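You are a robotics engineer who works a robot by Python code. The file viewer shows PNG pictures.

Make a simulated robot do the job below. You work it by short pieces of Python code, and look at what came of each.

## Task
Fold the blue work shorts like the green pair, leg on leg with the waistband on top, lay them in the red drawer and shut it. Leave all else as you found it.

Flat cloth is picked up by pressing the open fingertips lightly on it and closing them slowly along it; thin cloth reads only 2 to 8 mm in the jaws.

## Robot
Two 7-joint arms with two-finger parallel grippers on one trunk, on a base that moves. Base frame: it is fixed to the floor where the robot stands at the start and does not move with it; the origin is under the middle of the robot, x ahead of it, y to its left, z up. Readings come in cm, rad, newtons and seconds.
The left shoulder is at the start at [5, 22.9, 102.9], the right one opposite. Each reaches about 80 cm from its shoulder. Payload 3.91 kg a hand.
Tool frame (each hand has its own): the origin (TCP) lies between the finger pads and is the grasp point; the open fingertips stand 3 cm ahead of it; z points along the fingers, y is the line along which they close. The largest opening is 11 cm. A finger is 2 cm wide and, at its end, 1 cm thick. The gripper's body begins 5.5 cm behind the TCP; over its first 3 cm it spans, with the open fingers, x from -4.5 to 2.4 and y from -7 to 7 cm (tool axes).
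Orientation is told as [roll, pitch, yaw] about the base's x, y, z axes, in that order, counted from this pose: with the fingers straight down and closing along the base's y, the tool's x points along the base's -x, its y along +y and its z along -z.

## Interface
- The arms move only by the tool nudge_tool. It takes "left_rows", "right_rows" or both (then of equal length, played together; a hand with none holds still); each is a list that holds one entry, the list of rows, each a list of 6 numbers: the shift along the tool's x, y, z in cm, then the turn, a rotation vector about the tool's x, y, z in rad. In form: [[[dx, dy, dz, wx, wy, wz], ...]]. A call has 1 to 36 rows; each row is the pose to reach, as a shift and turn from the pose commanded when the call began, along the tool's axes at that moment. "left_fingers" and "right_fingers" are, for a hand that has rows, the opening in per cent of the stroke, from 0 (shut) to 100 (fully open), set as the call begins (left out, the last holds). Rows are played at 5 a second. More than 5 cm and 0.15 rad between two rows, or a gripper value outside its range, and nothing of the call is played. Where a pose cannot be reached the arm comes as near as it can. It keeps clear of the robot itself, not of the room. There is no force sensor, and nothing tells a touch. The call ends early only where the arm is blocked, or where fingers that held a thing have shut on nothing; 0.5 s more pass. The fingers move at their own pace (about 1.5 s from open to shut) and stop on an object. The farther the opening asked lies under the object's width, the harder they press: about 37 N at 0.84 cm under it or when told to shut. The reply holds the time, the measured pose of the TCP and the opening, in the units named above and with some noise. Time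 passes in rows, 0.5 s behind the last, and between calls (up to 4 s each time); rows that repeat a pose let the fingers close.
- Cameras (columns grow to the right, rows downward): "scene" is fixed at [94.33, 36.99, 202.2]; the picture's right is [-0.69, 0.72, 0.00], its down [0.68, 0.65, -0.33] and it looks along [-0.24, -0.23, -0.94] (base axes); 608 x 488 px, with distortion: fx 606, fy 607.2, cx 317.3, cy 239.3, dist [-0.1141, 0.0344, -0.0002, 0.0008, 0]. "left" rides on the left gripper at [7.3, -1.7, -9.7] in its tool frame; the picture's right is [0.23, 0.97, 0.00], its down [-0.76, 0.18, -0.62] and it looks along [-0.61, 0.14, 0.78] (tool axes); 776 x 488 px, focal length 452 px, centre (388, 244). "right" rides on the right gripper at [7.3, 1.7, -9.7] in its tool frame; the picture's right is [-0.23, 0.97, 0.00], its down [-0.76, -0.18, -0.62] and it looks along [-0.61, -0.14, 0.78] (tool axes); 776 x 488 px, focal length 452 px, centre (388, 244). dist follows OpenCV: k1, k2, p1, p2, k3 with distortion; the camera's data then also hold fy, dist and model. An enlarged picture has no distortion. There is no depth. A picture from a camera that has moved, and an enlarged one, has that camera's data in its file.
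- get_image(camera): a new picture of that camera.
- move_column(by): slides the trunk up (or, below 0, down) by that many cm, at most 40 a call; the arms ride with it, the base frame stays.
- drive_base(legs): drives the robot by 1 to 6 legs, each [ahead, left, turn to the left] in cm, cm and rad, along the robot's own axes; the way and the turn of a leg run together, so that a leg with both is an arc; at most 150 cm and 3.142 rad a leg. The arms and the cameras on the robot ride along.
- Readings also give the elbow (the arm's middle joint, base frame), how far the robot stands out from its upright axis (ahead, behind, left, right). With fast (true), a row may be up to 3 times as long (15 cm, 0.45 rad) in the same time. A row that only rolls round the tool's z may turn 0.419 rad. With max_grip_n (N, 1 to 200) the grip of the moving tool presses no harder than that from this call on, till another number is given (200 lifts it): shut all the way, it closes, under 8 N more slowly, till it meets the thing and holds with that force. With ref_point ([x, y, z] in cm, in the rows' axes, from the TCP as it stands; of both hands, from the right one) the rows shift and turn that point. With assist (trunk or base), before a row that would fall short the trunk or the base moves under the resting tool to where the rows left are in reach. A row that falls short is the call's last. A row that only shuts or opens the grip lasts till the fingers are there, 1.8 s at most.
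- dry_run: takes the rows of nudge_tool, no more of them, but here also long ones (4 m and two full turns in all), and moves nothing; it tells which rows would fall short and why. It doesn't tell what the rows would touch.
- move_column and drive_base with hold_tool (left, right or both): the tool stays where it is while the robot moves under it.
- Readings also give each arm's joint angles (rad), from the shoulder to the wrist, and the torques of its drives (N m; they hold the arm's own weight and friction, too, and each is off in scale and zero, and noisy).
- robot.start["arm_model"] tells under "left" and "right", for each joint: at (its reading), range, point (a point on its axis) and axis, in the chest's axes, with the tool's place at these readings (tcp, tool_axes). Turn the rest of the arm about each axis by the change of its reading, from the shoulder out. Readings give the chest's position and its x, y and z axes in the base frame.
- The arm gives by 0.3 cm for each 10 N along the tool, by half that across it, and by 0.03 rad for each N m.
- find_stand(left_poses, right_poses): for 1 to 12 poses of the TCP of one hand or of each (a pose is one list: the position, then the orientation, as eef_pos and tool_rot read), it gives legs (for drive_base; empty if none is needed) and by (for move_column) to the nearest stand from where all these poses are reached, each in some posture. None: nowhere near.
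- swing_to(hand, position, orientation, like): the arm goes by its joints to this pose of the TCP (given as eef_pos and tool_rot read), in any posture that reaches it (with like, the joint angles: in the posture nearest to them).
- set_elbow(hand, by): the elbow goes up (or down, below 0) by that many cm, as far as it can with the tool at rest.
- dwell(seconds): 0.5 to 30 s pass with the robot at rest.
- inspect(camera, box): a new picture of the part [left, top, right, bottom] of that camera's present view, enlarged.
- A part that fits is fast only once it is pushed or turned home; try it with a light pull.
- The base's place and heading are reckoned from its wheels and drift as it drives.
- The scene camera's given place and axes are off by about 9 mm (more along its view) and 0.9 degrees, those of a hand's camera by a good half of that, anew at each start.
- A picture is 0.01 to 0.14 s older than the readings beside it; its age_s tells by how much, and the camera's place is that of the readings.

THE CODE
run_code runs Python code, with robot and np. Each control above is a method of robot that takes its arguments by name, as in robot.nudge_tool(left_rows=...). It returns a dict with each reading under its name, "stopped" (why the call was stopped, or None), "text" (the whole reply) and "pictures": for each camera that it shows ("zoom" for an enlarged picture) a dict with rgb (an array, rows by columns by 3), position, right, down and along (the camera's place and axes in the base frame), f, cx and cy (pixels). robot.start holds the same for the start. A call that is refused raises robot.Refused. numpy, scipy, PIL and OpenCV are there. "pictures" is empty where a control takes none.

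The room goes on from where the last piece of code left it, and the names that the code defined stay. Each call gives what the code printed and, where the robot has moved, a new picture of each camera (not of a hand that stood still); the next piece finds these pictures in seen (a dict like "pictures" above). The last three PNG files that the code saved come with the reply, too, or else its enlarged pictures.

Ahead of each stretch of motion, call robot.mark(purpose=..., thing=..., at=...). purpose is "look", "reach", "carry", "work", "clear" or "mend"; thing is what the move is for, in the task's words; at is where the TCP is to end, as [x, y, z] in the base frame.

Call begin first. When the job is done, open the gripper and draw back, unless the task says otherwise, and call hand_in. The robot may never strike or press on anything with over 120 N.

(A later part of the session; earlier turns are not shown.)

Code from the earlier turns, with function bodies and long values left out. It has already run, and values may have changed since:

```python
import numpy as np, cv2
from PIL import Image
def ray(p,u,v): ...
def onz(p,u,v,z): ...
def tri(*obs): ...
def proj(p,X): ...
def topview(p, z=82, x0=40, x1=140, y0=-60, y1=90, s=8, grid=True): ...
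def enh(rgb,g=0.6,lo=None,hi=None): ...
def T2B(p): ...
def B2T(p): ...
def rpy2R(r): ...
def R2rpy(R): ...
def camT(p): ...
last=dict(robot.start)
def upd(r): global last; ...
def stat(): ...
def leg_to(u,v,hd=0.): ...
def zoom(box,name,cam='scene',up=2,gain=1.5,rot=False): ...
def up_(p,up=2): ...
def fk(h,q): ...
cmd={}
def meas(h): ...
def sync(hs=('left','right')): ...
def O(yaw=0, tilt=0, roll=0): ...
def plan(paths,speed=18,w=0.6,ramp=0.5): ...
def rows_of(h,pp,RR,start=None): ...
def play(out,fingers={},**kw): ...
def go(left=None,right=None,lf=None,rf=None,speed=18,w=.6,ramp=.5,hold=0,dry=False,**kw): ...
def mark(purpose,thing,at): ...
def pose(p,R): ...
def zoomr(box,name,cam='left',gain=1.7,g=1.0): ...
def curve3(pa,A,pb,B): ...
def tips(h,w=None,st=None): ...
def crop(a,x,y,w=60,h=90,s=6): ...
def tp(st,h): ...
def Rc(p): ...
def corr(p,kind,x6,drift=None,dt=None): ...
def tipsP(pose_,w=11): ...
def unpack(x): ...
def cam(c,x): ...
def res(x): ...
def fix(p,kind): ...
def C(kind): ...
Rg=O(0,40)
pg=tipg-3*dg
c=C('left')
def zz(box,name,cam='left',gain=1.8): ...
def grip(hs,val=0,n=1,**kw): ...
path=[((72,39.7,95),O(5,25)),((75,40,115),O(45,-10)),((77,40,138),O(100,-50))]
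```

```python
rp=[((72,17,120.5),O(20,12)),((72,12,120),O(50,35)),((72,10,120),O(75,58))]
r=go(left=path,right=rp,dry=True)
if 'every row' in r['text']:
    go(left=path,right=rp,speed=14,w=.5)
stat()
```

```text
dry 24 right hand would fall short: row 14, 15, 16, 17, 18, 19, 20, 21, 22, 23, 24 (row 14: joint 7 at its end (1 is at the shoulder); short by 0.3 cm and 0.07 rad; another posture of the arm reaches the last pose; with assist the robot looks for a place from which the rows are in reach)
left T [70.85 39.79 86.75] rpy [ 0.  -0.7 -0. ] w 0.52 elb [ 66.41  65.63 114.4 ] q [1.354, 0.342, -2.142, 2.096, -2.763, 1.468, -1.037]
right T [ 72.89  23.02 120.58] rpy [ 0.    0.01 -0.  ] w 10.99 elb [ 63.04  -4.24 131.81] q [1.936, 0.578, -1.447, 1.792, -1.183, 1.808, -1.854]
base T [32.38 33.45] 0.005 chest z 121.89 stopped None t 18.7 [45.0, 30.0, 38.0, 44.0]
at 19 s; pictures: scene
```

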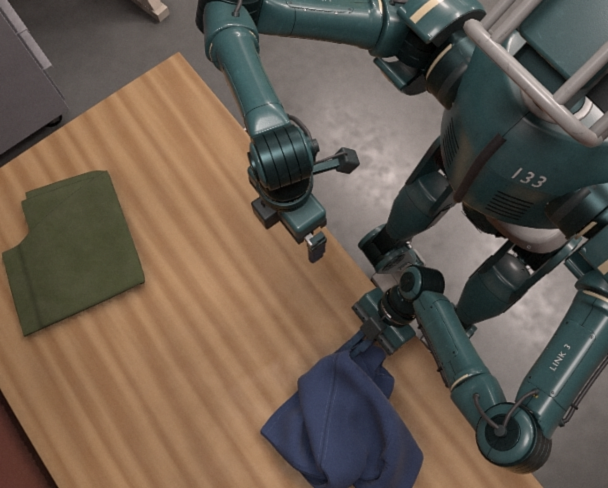

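```python
rp=[((72,17,121.5),O(-22,-8)),((71,13,125),O(-65,-40)),((70,13,128),O(-110,-75))]
r=go(left=path,right=rp,dry=True)
if 'every row' in r['text']:
    go(left=path,right=rp,speed=14,w=.55)
stat()
```

```text
dry 24 every row is in reach
left at [ 77.03  40.04 138.03] err [0.03 0.04 0.03] aerr 0.006 w 0.41
right at [ 70.03  12.97 127.98] err [ 0.03 -0.03 -0.02] aerr 0.005 w 10.99
left T [ 77.03  40.04 138.03] rpy [-0.    0.87  1.75] w 0.41 elb [ 61.03  74.36 132.19] q [1.955, 0.661, -1.168, 1.545, -0.96, 1.358, -0.276]
right T [ 70.03  12.97 127.98] rpy [ 0.01  1.31 -1.91] w 10.99 elb [ 40.17 -20.08 122.79] q [1.862, 1.557, -1.459, 2.176, -0.541, 0.803, -0.773]
base T [32.39 33.45] 0.005 chest z 121.9 stopped None t 24.4 [49.0, 30.0, 48.0, 60.0]
at 25 s; pictures: scene, right, left
```

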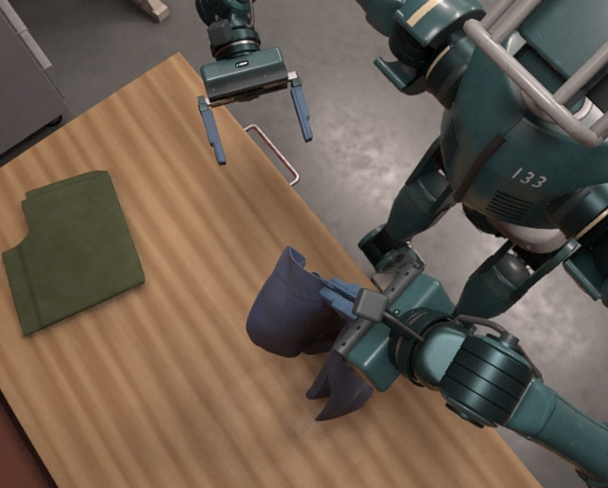

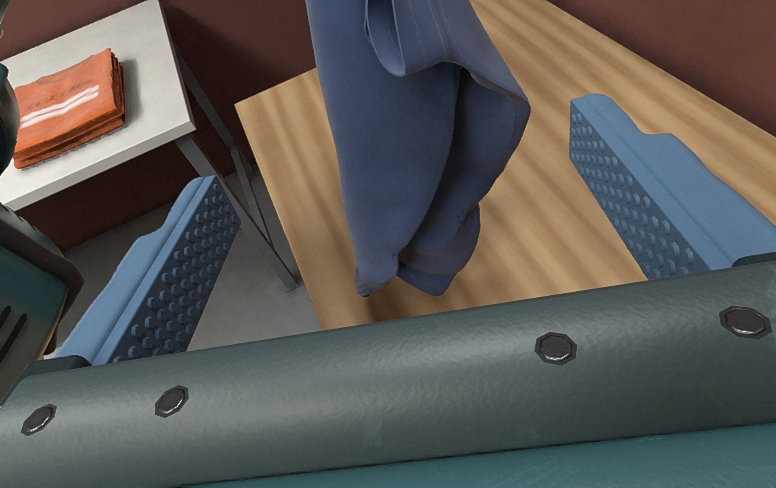

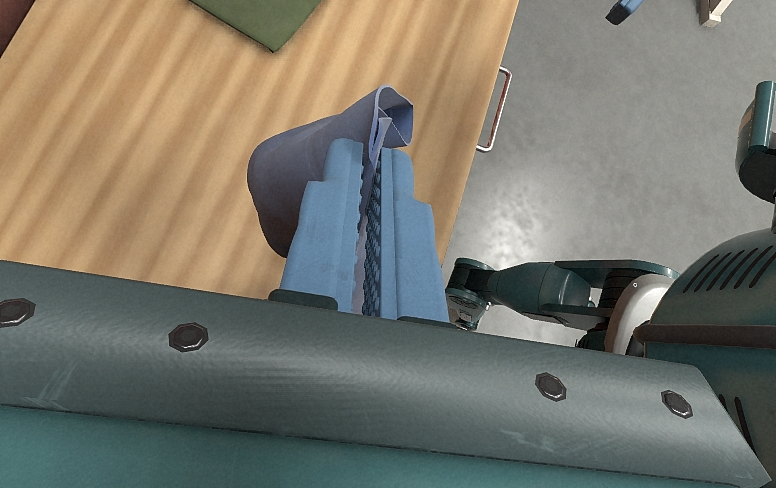

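```python
P4={k:C(k) for k in ('left','right','scene')}
h1=zz([230,225,380,435],'z1.png','scene',gain=1.8)
h2=zz([290,0,550,165],'z2.png','right',gain=1.8)
h3=zz([240,70,460,270],'z3.png','left',gain=1.3)
```

```text
at 31 s; pictures: z1.png, z2.png, z3.png
```

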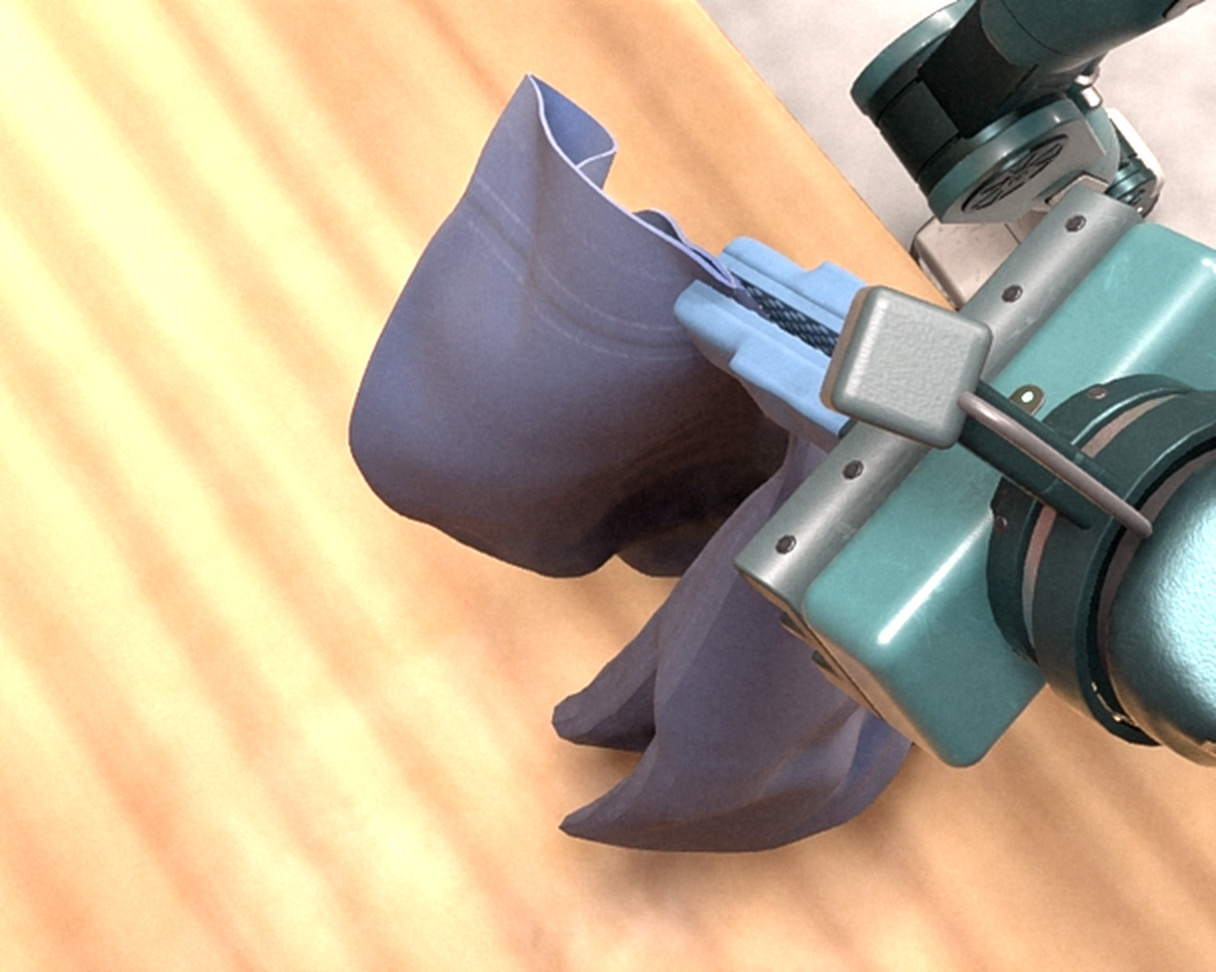

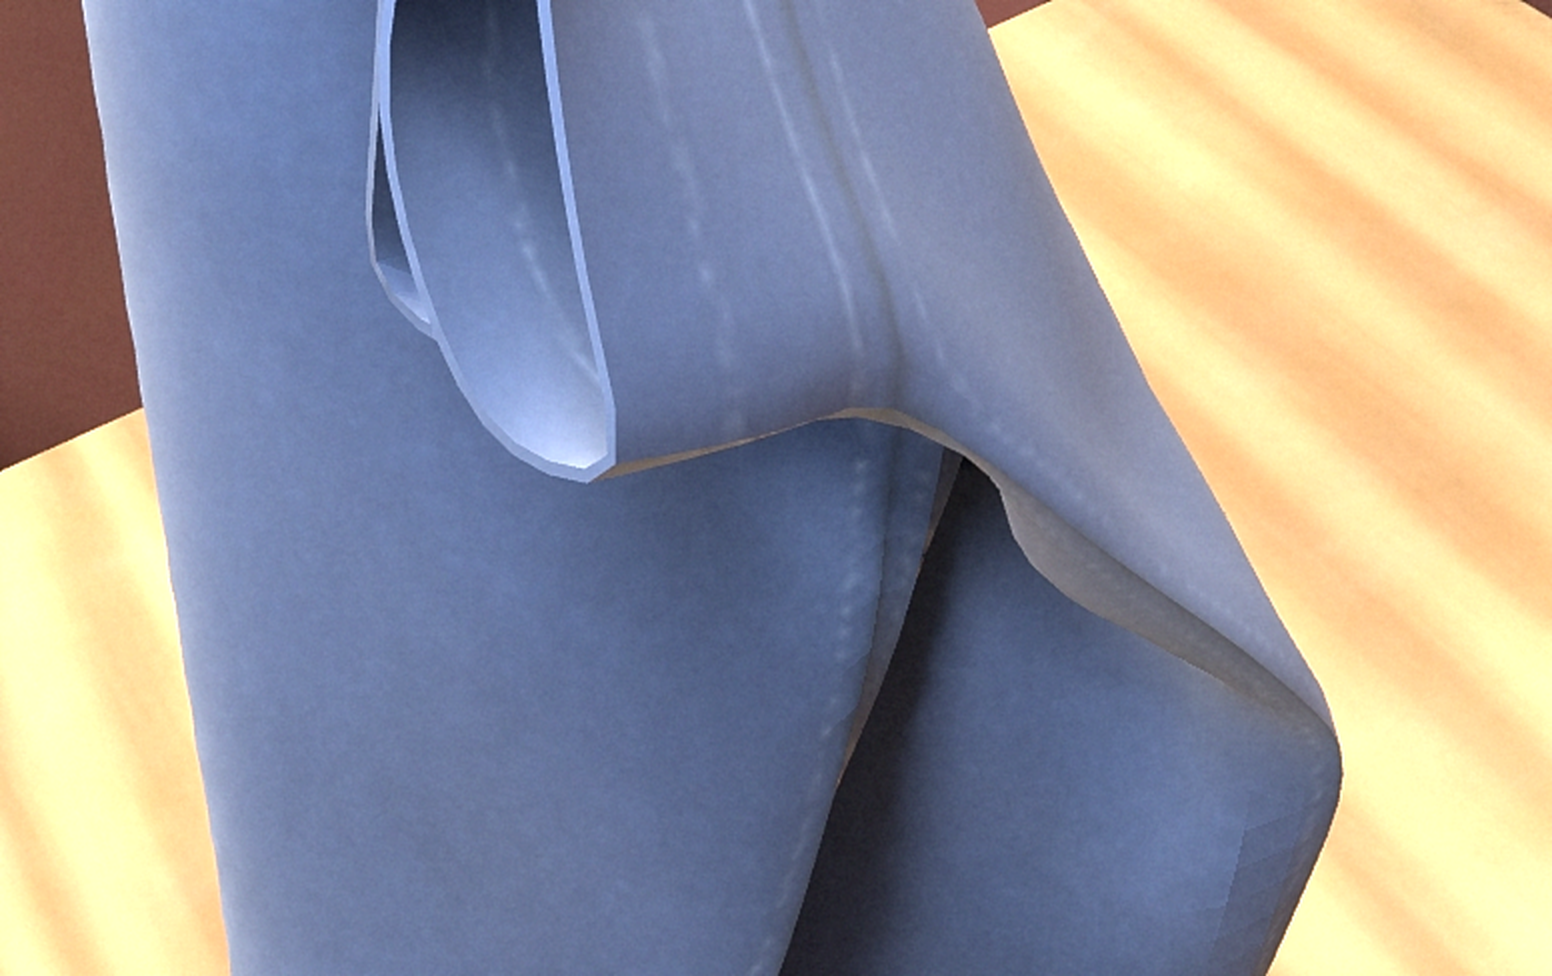

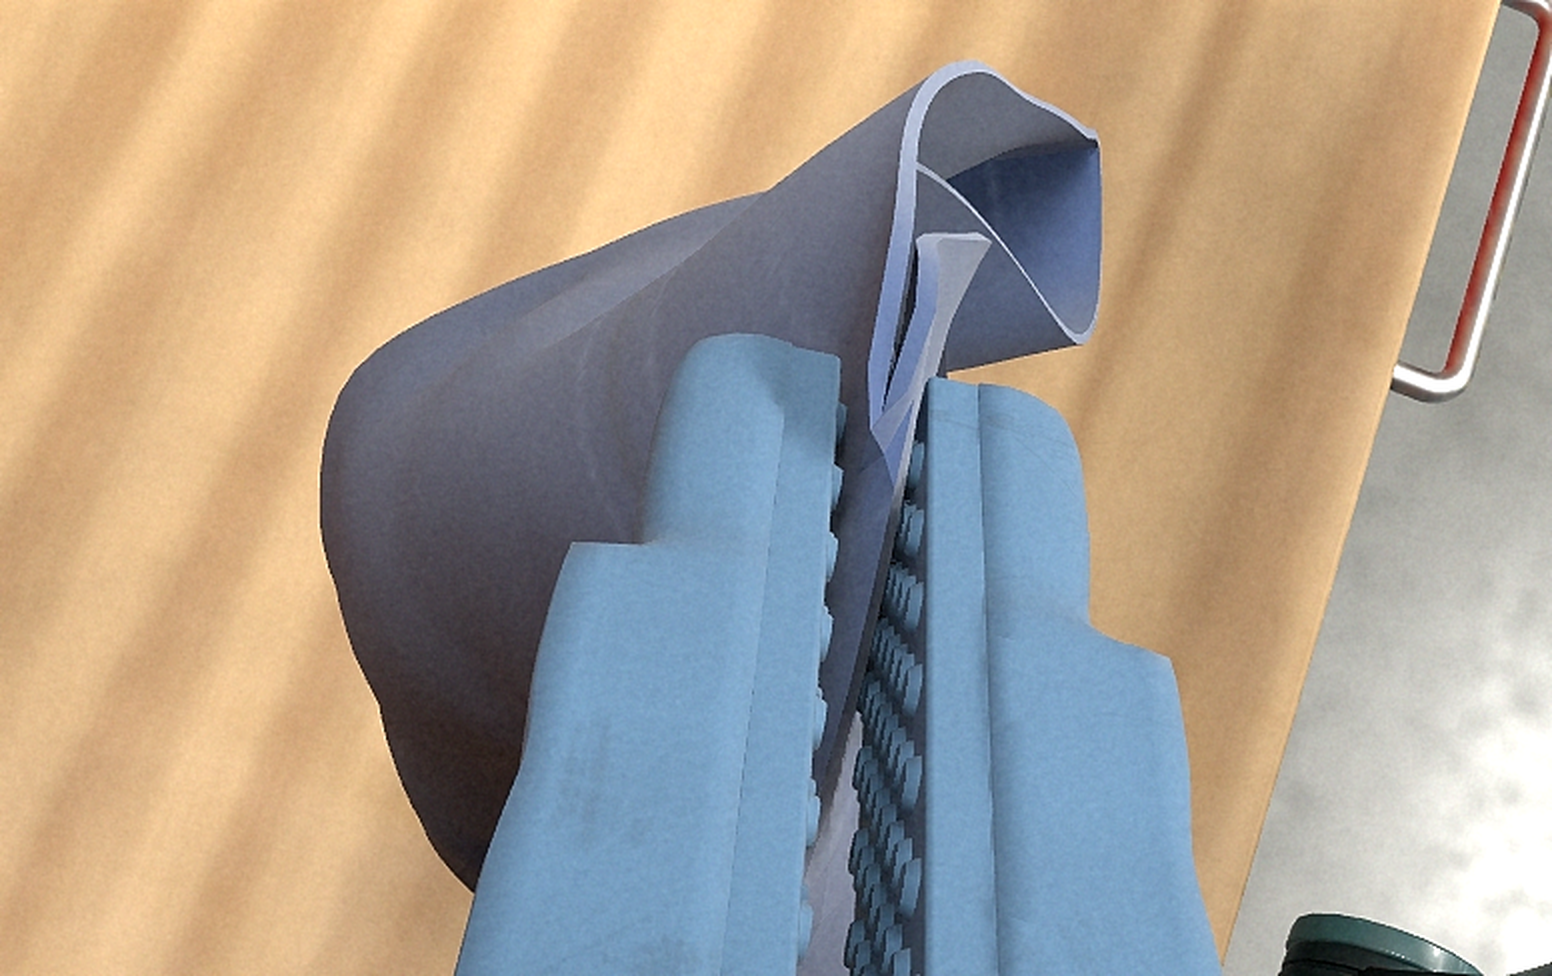

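```python
h4=zz([280,120,600,320],'z1.png','right',gain=2.0)
h5=zz([335,0,465,90],'z2.png','right',gain=1.8)
h6=zz([255,235,345,320],'z3.png','scene',gain=2.0)
print('corner',tri((h2,600,472),(h3,1095,138)),tri((h2,600,472),(h1,528,75)),tri((h3,1095,138),(h1,528,75)))
print(tri((h2,600,472),(h3,1085,343)),tri((h3,1085,343),(h1,613,150)))
```

```text
corner (array([ 75.22,  26.53, 122.51]), [0.5723475893488711, 0.5723475893488897]) (array([ 74.94,  26.21, 122.68]), [0.385668749121665, 0.38566874912166355]) (array([ 75.5 ,  26.07, 122.21]), [0.27777749938279656, 0.2777774993828068])
(array([ 75.02,  28.58, 121.15]), [0.16852007705990568, 0.1685200770598971]) (array([ 74.95,  29.69, 123.38]), [0.10711463648651358, 0.10711463648653062])
at 38 s; pictures: z1.png, z2.png, z3.png
```

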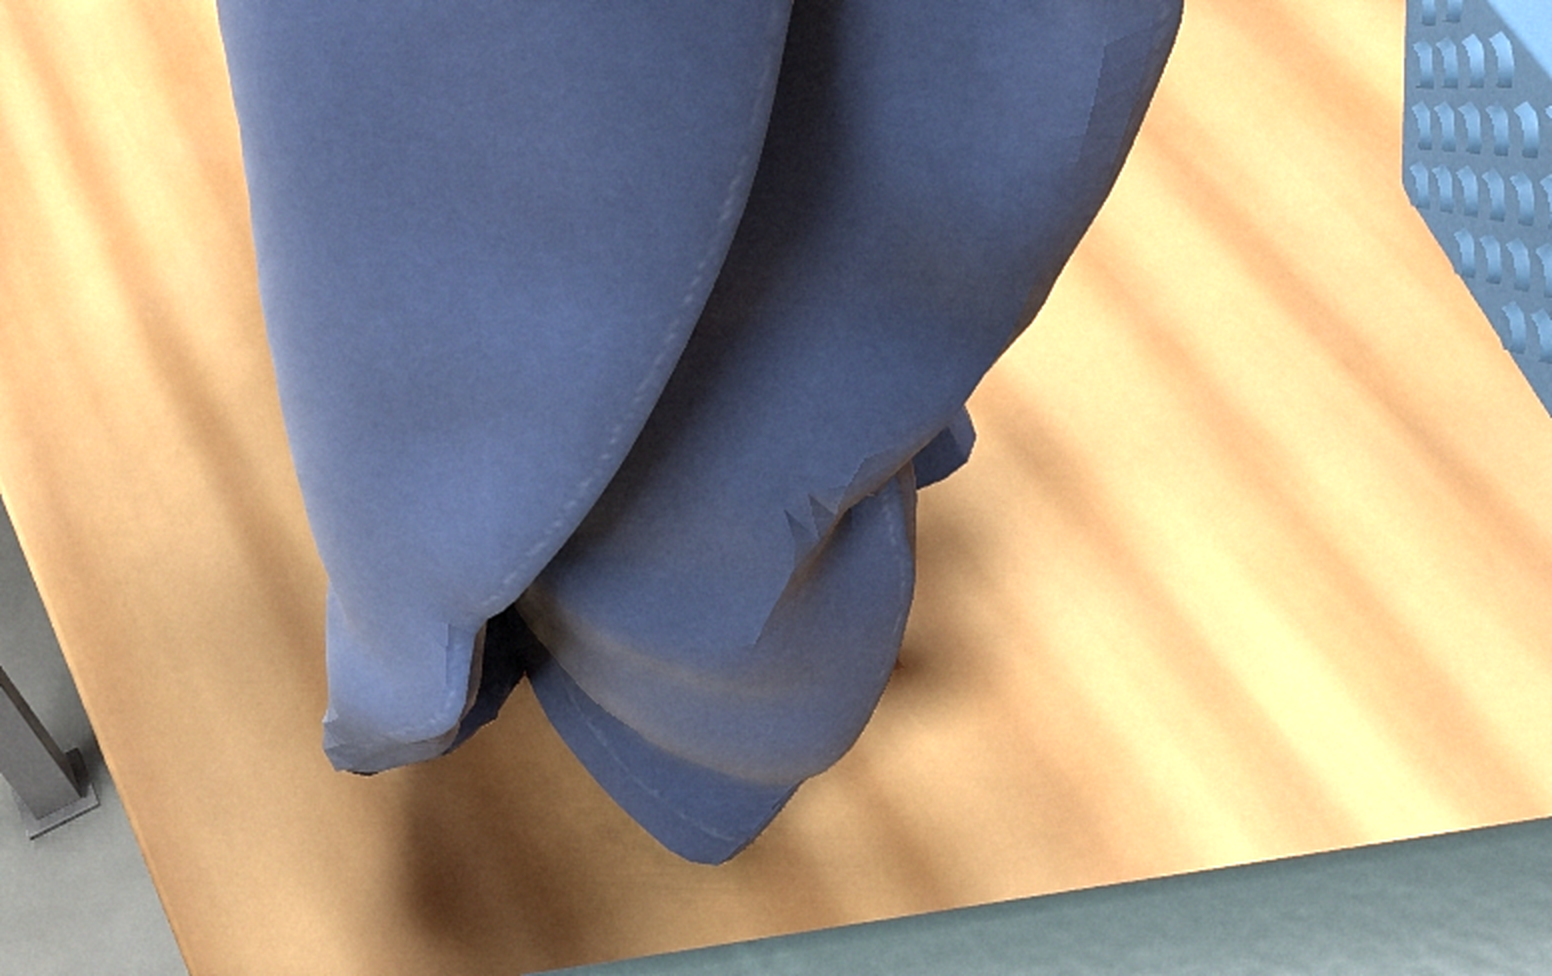

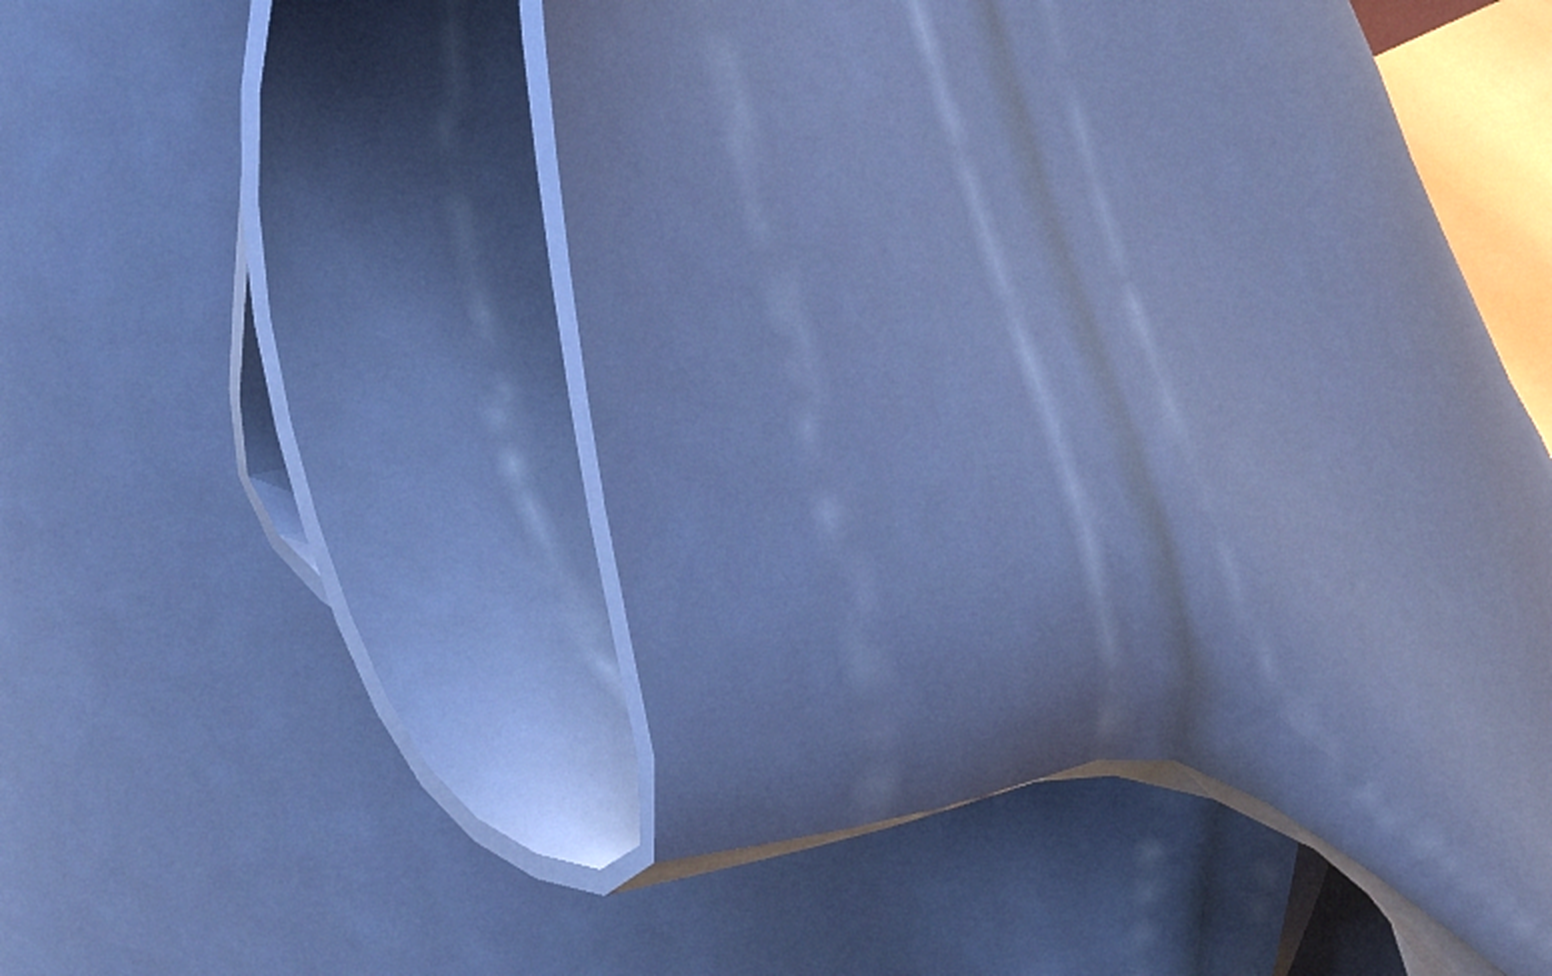

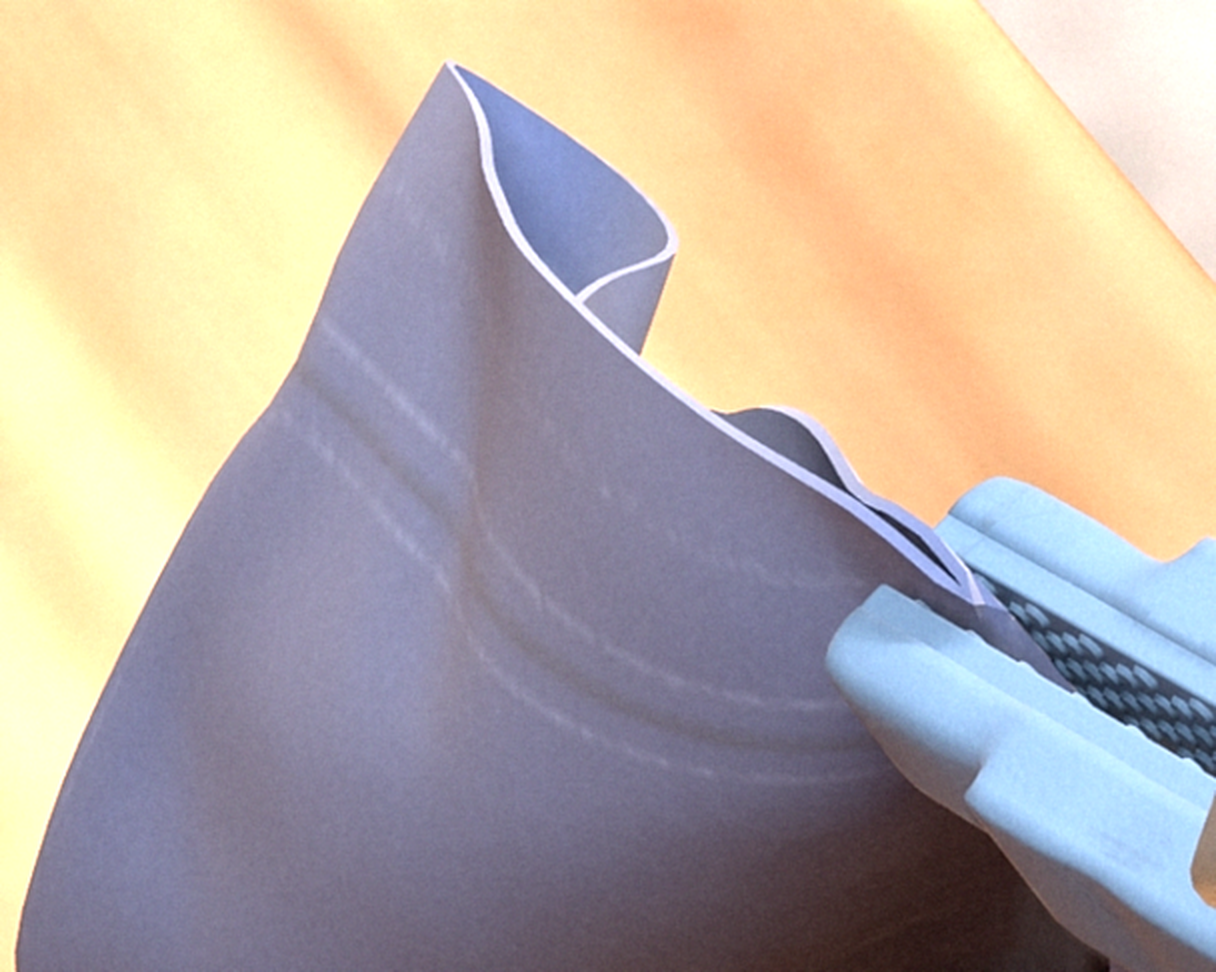

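```python
print('corner',tri((h5,630,880),(h6,450,64)))
print('seam at side',tri((h5,1185,770),(h6,300,370)))
print('outer rim');curve3(h5,[(640,740),(600,520),(565,280),(532,20)],h6,[(450,64),(478,110),(490,175),(520,240),(580,302),(700,402),(850,505)])
print('inner rim');curve3(h5,[(540,870),(420,765),(335,590),(270,380),(250,200),(258,20)],h6,[(450,64),(540,120),(620,175),(670,235),(668,258),(620,275),(580,300)])
print('band seam');curve3(h5,[(1180,620),(1120,410),(1050,210),(990,20)],h6,[(300,370),(360,425),(440,500),(465,540),(490,600),(560,665),(650,720),(750,745)])
print('hip',tri((h2,1340,765),(h1,352,440)))
```

```text
corner (array([ 74.85,  26.08, 122.74]), [0.540287751630662, 0.540287751630628])
seam at side (array([ 78.36,  27.55, 120.9 ]), [0.4650305455458209, 0.46503054554583456])
outer rim
   (640, 740) [ 75.51  29.68 121.19] 0.0 [635.94 348.62]
   (600, 520) [ 75.68  29.99 122.33] 0.0 [637.74 350.12]
   (565, 280) [ 75.87  30.24 123.53] 0.0 [634.14 347.11]
   (532, 20) [ 76.09  30.47 124.76] 0.0 [628.72 342.6 ]
inner rim
   (540, 870) [ 74.41  28.32 121.63] 0.0 [638.8  197.56]
   (420, 765) [ 74.29  29.06 121.98] 0.18 [669.98 235.17]
   (335, 590) [ 74.31  29.33 122.92] 0.32 [669.98 235.17]
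   (270, 380) [ 74.43  29.62 123.95] 0.38 [669.98 235.17]
   (250, 200) [ 74.6   29.82 124.76] 0.35 [669.98 235.17]
   (258, 20) [ 74.83  29.99 125.5 ] 0.25 [669.98 235.17]
band seam
   (1180, 620) [ 78.54  28.96 120.91] 0.0 [396.49 459.21]
   (1120, 410) [ 78.6   29.54 121.9 ] 0.0 [416.14 477.63]
   (1050, 210) [ 78.66  30.25 122.74] 0.0 [444.82 507.72]
   (990, 20) [ 78.88  31.26 123.32] 0.0 [479.04 573.68]
hip (array([ 85.  ,  29.45, 111.34]), [0.4977553876655359, 0.49775538766554844])
at 38 s; pictures: none, as the robot has not moved
```

```python
def zq(box,cam,gain=1.7):
    r=robot.inspect(camera=cam,box=box);p=r['pictures']['zoom'];upd(r)
    q=fix(up_(p),cam);im=np.clip(p['rgb'].astype(float)*gain,0,255).astype(np.uint8)
    q['im']=cv2.resize(im,None,fx=2,fy=2,interpolation=cv2.INTER_CUBIC);return q
def save(q,name): Image.fromarray(q['im'] if isinstance(q,dict) else q).save(name)
k1=zq([255,235,345,320],'scene',2);k2=zq([320,0,500,113],'right');k3=zq([330,70,470,160],'left',1.3)
def epi(src,pts,dsts,rng=np.arange(18,34,1.)):
    ims=[d['im'].copy() for d in dsts];si=src['im'].copy()
    cols=[(255,0,0),(0,160,0),(255,0,255),(0,0,0),(255,120,0),(0,200,200)]
    for (u,v),col in zip(pts,cols):
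        cv2.circle(si,(int(u),int(v)),5,col,-1);o,d=ray(src,u,v)
        for im,dd in zip(ims,dsts):
            for t in rng:
                x=proj(dd,o+t*d)[0]
                if np.all(np.abs(x)<4000): cv2.circle(im,tuple(int(a) for a in x),3,col,-1);cv2.putText(im,'%g'%t,(int(x[0])+4,int(x[1])),0,.45,col,1)
    return si,ims
save(k1,'z1.png');save(k2,'z2.png');save(k3,'z3.png')
```

```text
at 39 s; pictures: z1.png, z2.png, z3.png
```

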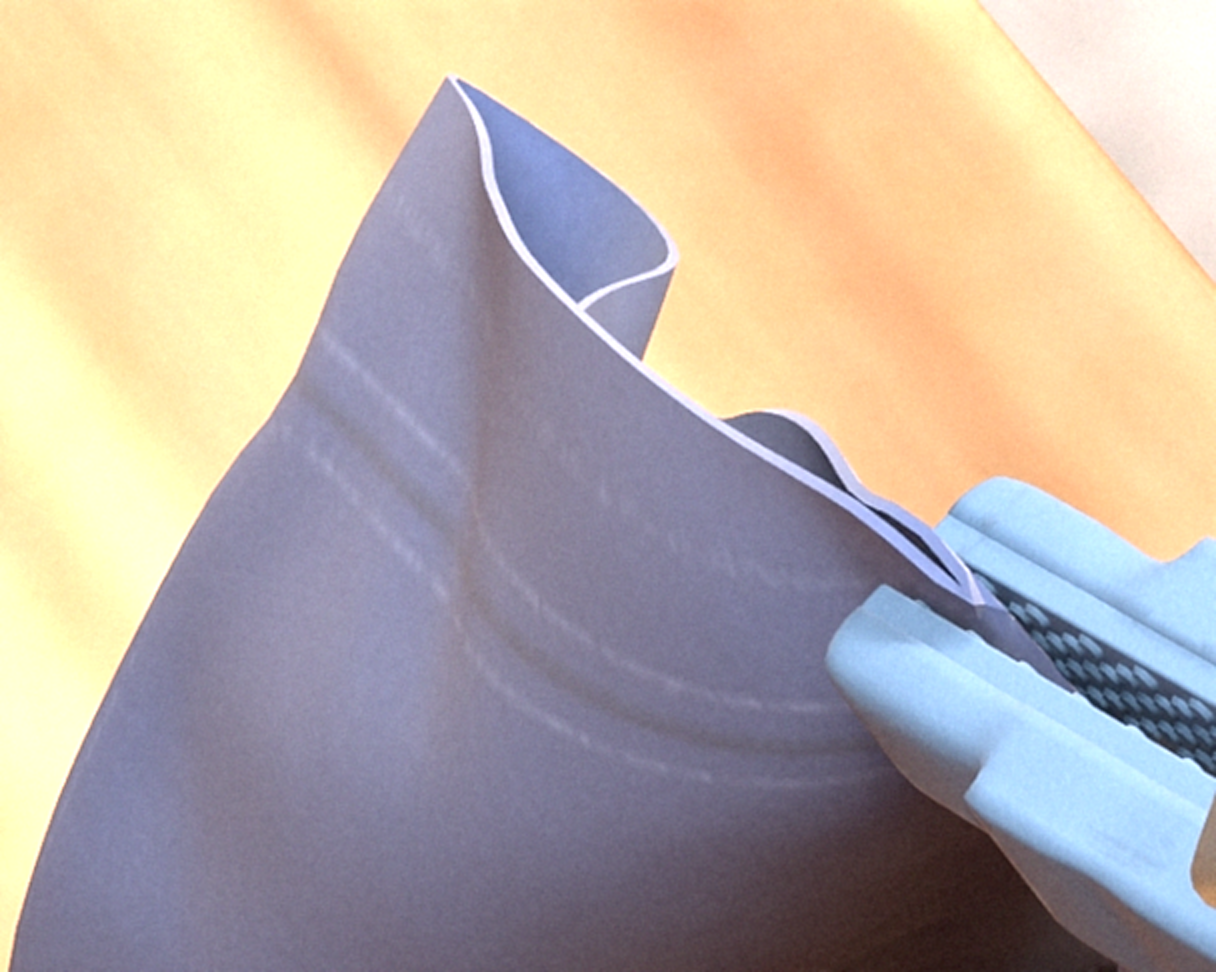

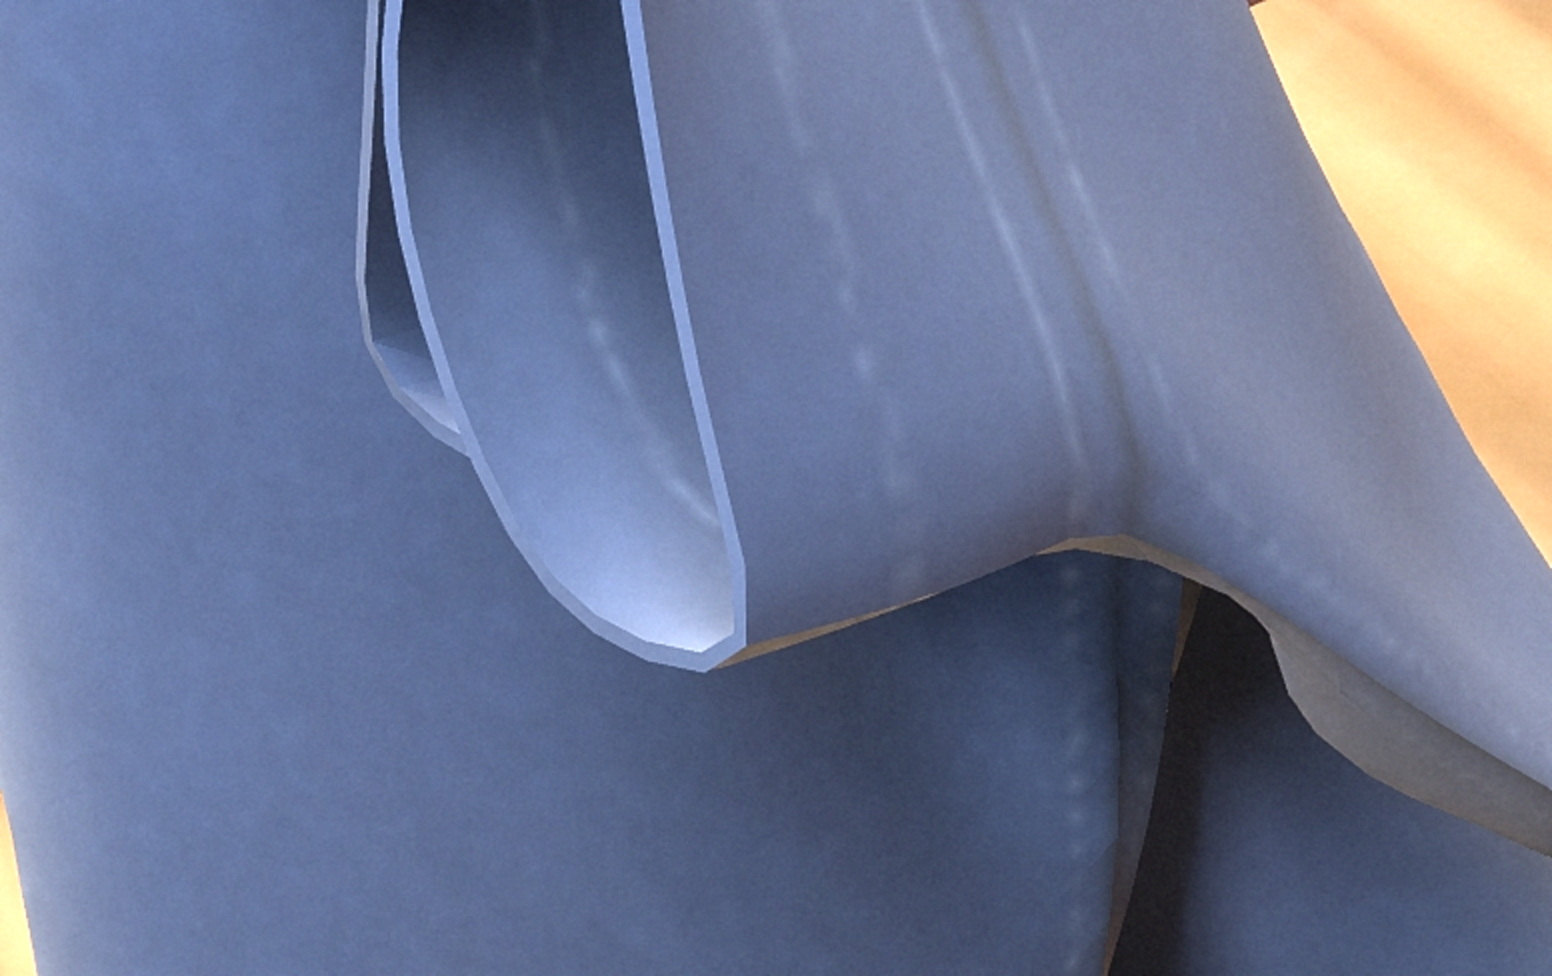

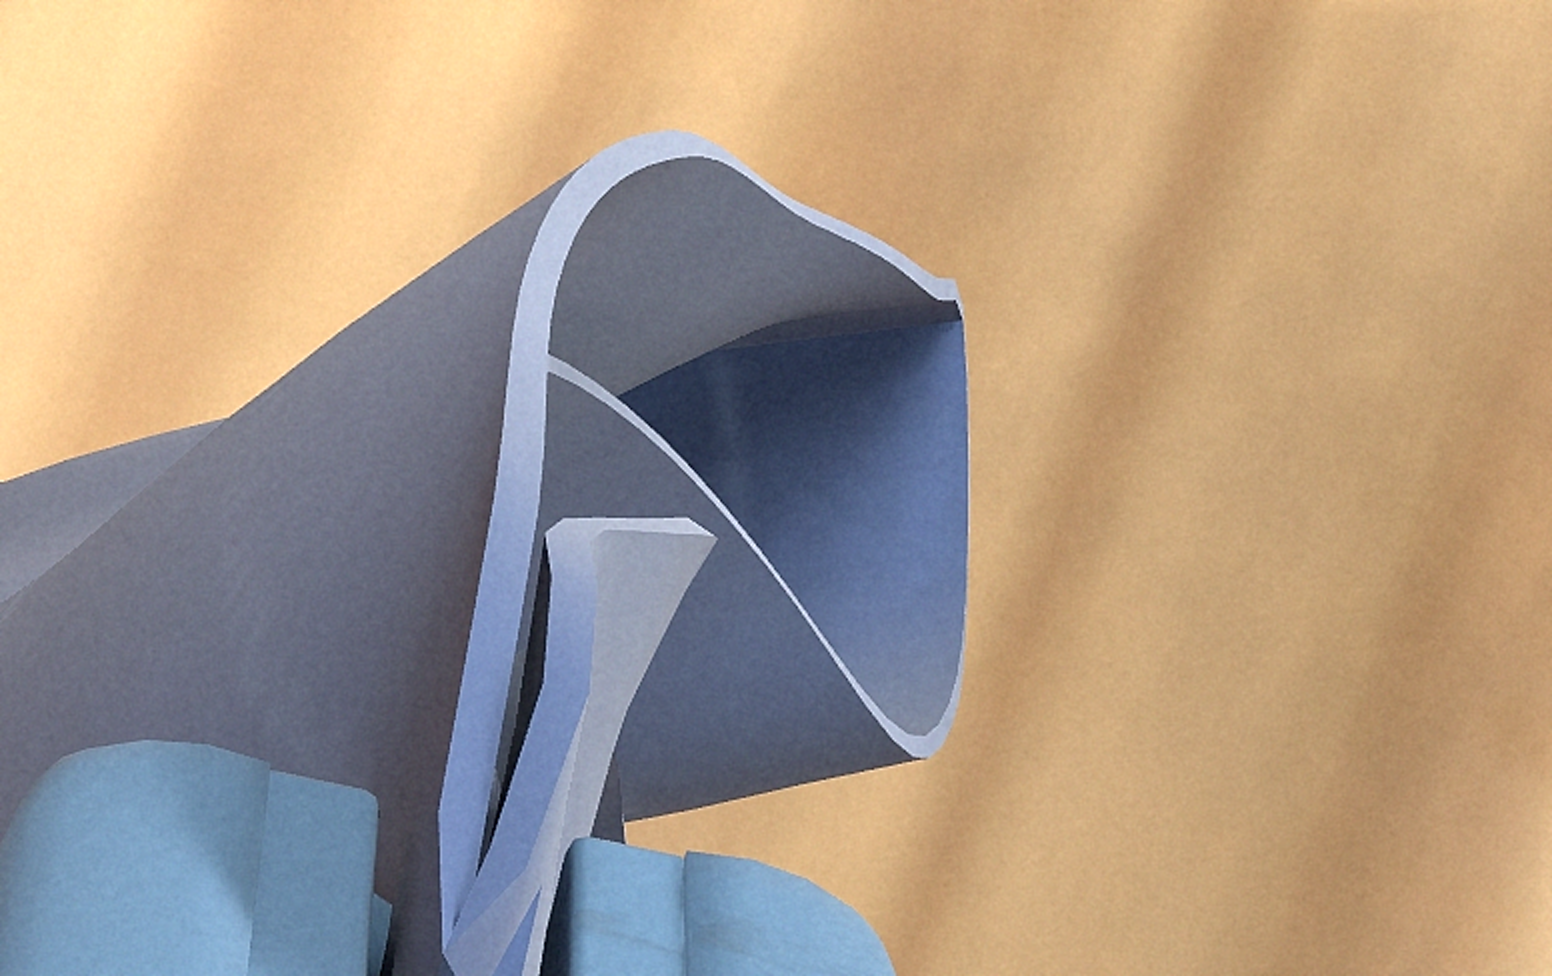

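```python
print('corner',tri((k1,452,78),(k2,725,655),(k3,958,300)))
outer3=[(958,290),(935,290),(870,245),(790,205),(735,163),(680,142),(610,170),(550,240),(525,350),(515,500),(490,650),(460,830)]
inner3=[(958,300),(966,400),(966,600),(955,700),(925,745),(880,710),(800,610),(720,510),(640,415),(550,362)]
print('outer');curve3(k2,[(738,560),(710,430),(680,280),(650,130),(630,10)],k3,outer3)
print('inner');curve3(k2,[(650,650),(560,595),(490,485),(430,330),(395,180),(392,20)],k3,inner3)
outer1=[(452,78),(478,118),(490,185),(520,248),(580,308),(700,408),(850,505),(960,590)]
print('outer scene/left');curve3(k3,outer3[2:],k1,outer1)
print('seam',tri((k2,1130,540),(k1,298,382)))
si,ims=epi(k2,[(725,655),(650,130),(392,20),(375,345),(1130,540)],[k1,k3],np.arange(24,42,1.))
save(ims[0],'z1.png');save(ims[1],'z3.png')
```

```text
corner (array([ 75.5 ,  26.2 , 122.58]), [0.16996652946711868, 0.1511501506114441, 0.2336870174180077])
outer
   (738, 560) [ 75.71  26.54 122.99] 0.04 [958. 290.]
   (710, 430) [ 75.79  26.93 123.64] 0.0 [958. 290.]
   (680, 280) [ 75.96  27.41 124.34] 0.0 [935.81 290.  ]
   (650, 130) [ 76.1   27.83 125.06] 0.0 [919.36 279.17]
   (630, 10) [ 76.23  28.15 125.62] 0.0 [903.23 268.01]
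inner
   (650, 650) [ 75.21  27.34 122.11] 0.0 [966.   502.26]
   (560, 595) [ 74.96  28.25 122.16] 0.0 [961.7 639.1]
   (490, 485) [ 74.89  28.93 122.68] 0.03 [955. 700.]
   (430, 330) [ 74.93  29.41 123.58] 0.07 [955. 700.]
   (395, 180) [ 75.03  29.82 124.38] 0.04 [955. 700.]
   (392, 20) [ 75.39  30.41 125.04] 0.0 [896.92 723.16]
outer scene/left
   (870, 245) [ 76.48  28.54 126.34] 0.0 [493.16 191.63]
   (790, 205) [ 76.99  29.97 128.72] 0.0 [524.21 252.21]
   (735, 163) [ 77.31  31.58 131.47] 0.0 [582.11 309.75]
   (680, 142) [ 77.52  33.22 134.1 ] 0.0 [655.79 371.16]
   (610, 170) [ 77.64  35.46 137.43] 0.0 [781.58 460.75]
   (550, 240) [ 77.66  36.93 139.47] 0.0 [877.02 525.88]
   (525, 350) [ 77.62  37.41 139.81] 0.0 [913.68 554.21]
   (515, 500) [ 77.52  37.72 139.71] 0.0 [942.63 576.58]
   (490, 650) [ 77.43  37.85 139.28] 0.04 [960. 590.]
   (460, 830) [ 77.29  37.66 137.99] 0.13 [960. 590.]
seam (array([ 78.85,  27.57, 121.12]), [0.0740759636136162, 0.0740759636136477])
at 39 s; pictures: z1.png, z3.png
```

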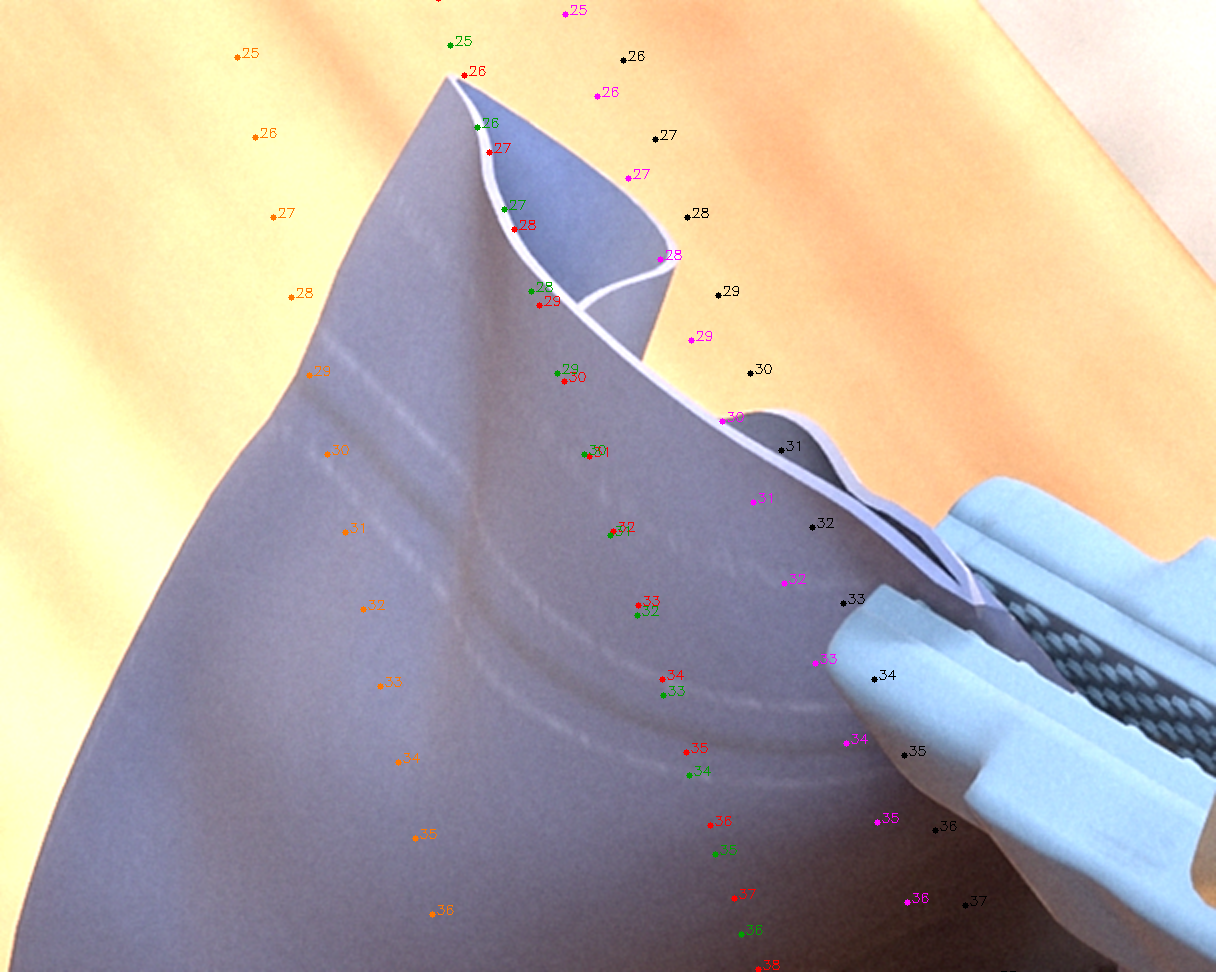

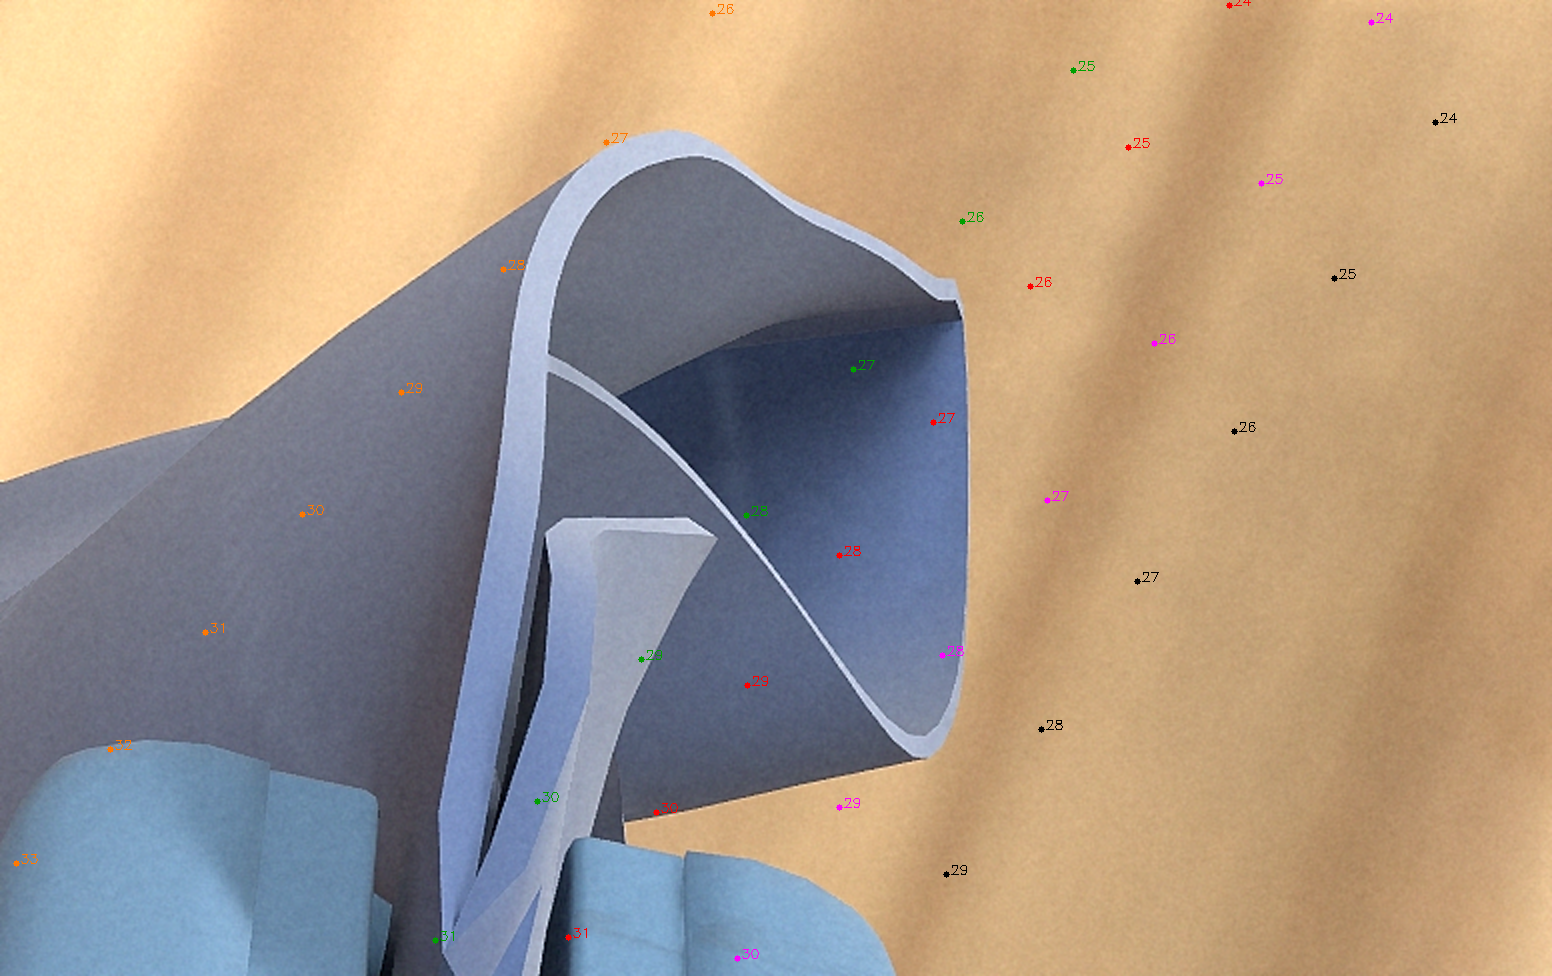

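```python
def nrm(a): a=np.array(a,float);return a/np.linalg.norm(a)
def frame(z,x):
    z=nrm(z);x=nrm(np.array(x,float)-np.dot(x,z)*z);return np.stack([x,np.cross(z,x),z],1)
cb=np.array([75.5,26.2,122.6]);Rb=frame([.86,.35,-.37],[.1,.68,.72]);print(Rb,np.degrees(R2rpy(Rb)))
pb=cb+2.2*Rb[:,0]+.3*Rb[:,2];pre=pb-2.5*Rb[:,0]-5*Rb[:,2];print(pb,pre)
r=go(right=[(pre,Rb),(pb,Rb)],dry=True)
```

```text
[[ 0.05  0.51  0.86]
 [ 0.66 -0.66  0.35]
 [ 0.75  0.55 -0.37]] [ 56.23  48.25 -94.37]
[ 75.87  27.77 124.13] [ 71.44  24.35 124.12]
dry 12 right hand would fall short: row 6, 7, 8, 9, 10 (row 6: joint 4 at its end (1 is at the shoulder); short by 0.4 cm and 0.035 rad; another posture of the arm reaches the last pose; with assist the robot looks for a place from which the rows are in reach)
at 39 s; pictures: scene
```

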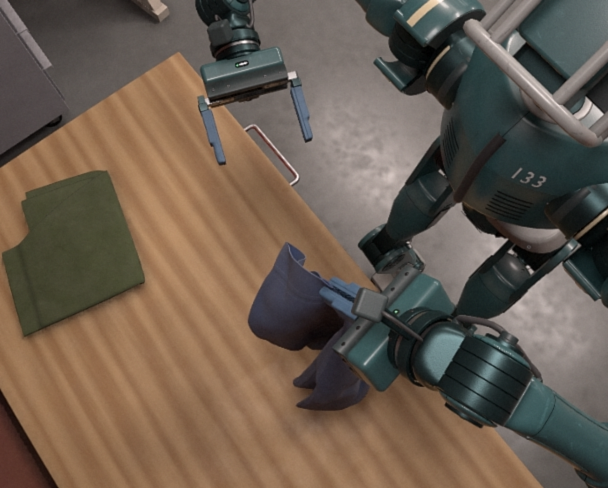

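```python
sh=np.array([6,0,0.]);pre=pb+sh-1.5*Rb[:,0]-6*Rb[:,2]
L=[(cmd['left'][0]+sh,None)];Rr=[(pre,Rb)]
r=go(left=L,right=Rr,dry=True)
if 'every row' in r['text']:
    mark('reach','blue work shorts (waistband corner)',pb+sh)
    go(left=L,right=Rr,rf=62,speed=8,w=.45,ramp=.8)
stat()
```

```text
dry 10 every row is in reach
left at [ 83.01  40.02 138.02] err [0.01 0.02 0.02] aerr 0.005 w 0.41
right at [ 76.7   24.64 125.23] err [ 0.07 -0.03 -0.  ] aerr 0.004 w 6.87
left T [ 83.01  40.02 138.02] rpy [-0.    0.87  1.75] w 0.41 elb [ 63.11  71.12 132.32] q [1.936, 0.539, -1.183, 1.274, -0.988, 1.421, -0.436]
right T [ 76.7   24.64 125.23] rpy [ 0.98  0.84 -1.65] w 6.87 elb [ 56.98 -11.81 130.99] q [2.019, 0.885, -1.587, 2.402, -2.288, 1.178, 0.747]
base T [32.39 33.45] 0.005 chest z 121.81 stopped None t 42.5 [55.0, 30.0, 44.0, 51.0]
at 43 s; pictures: scene, right, left
```

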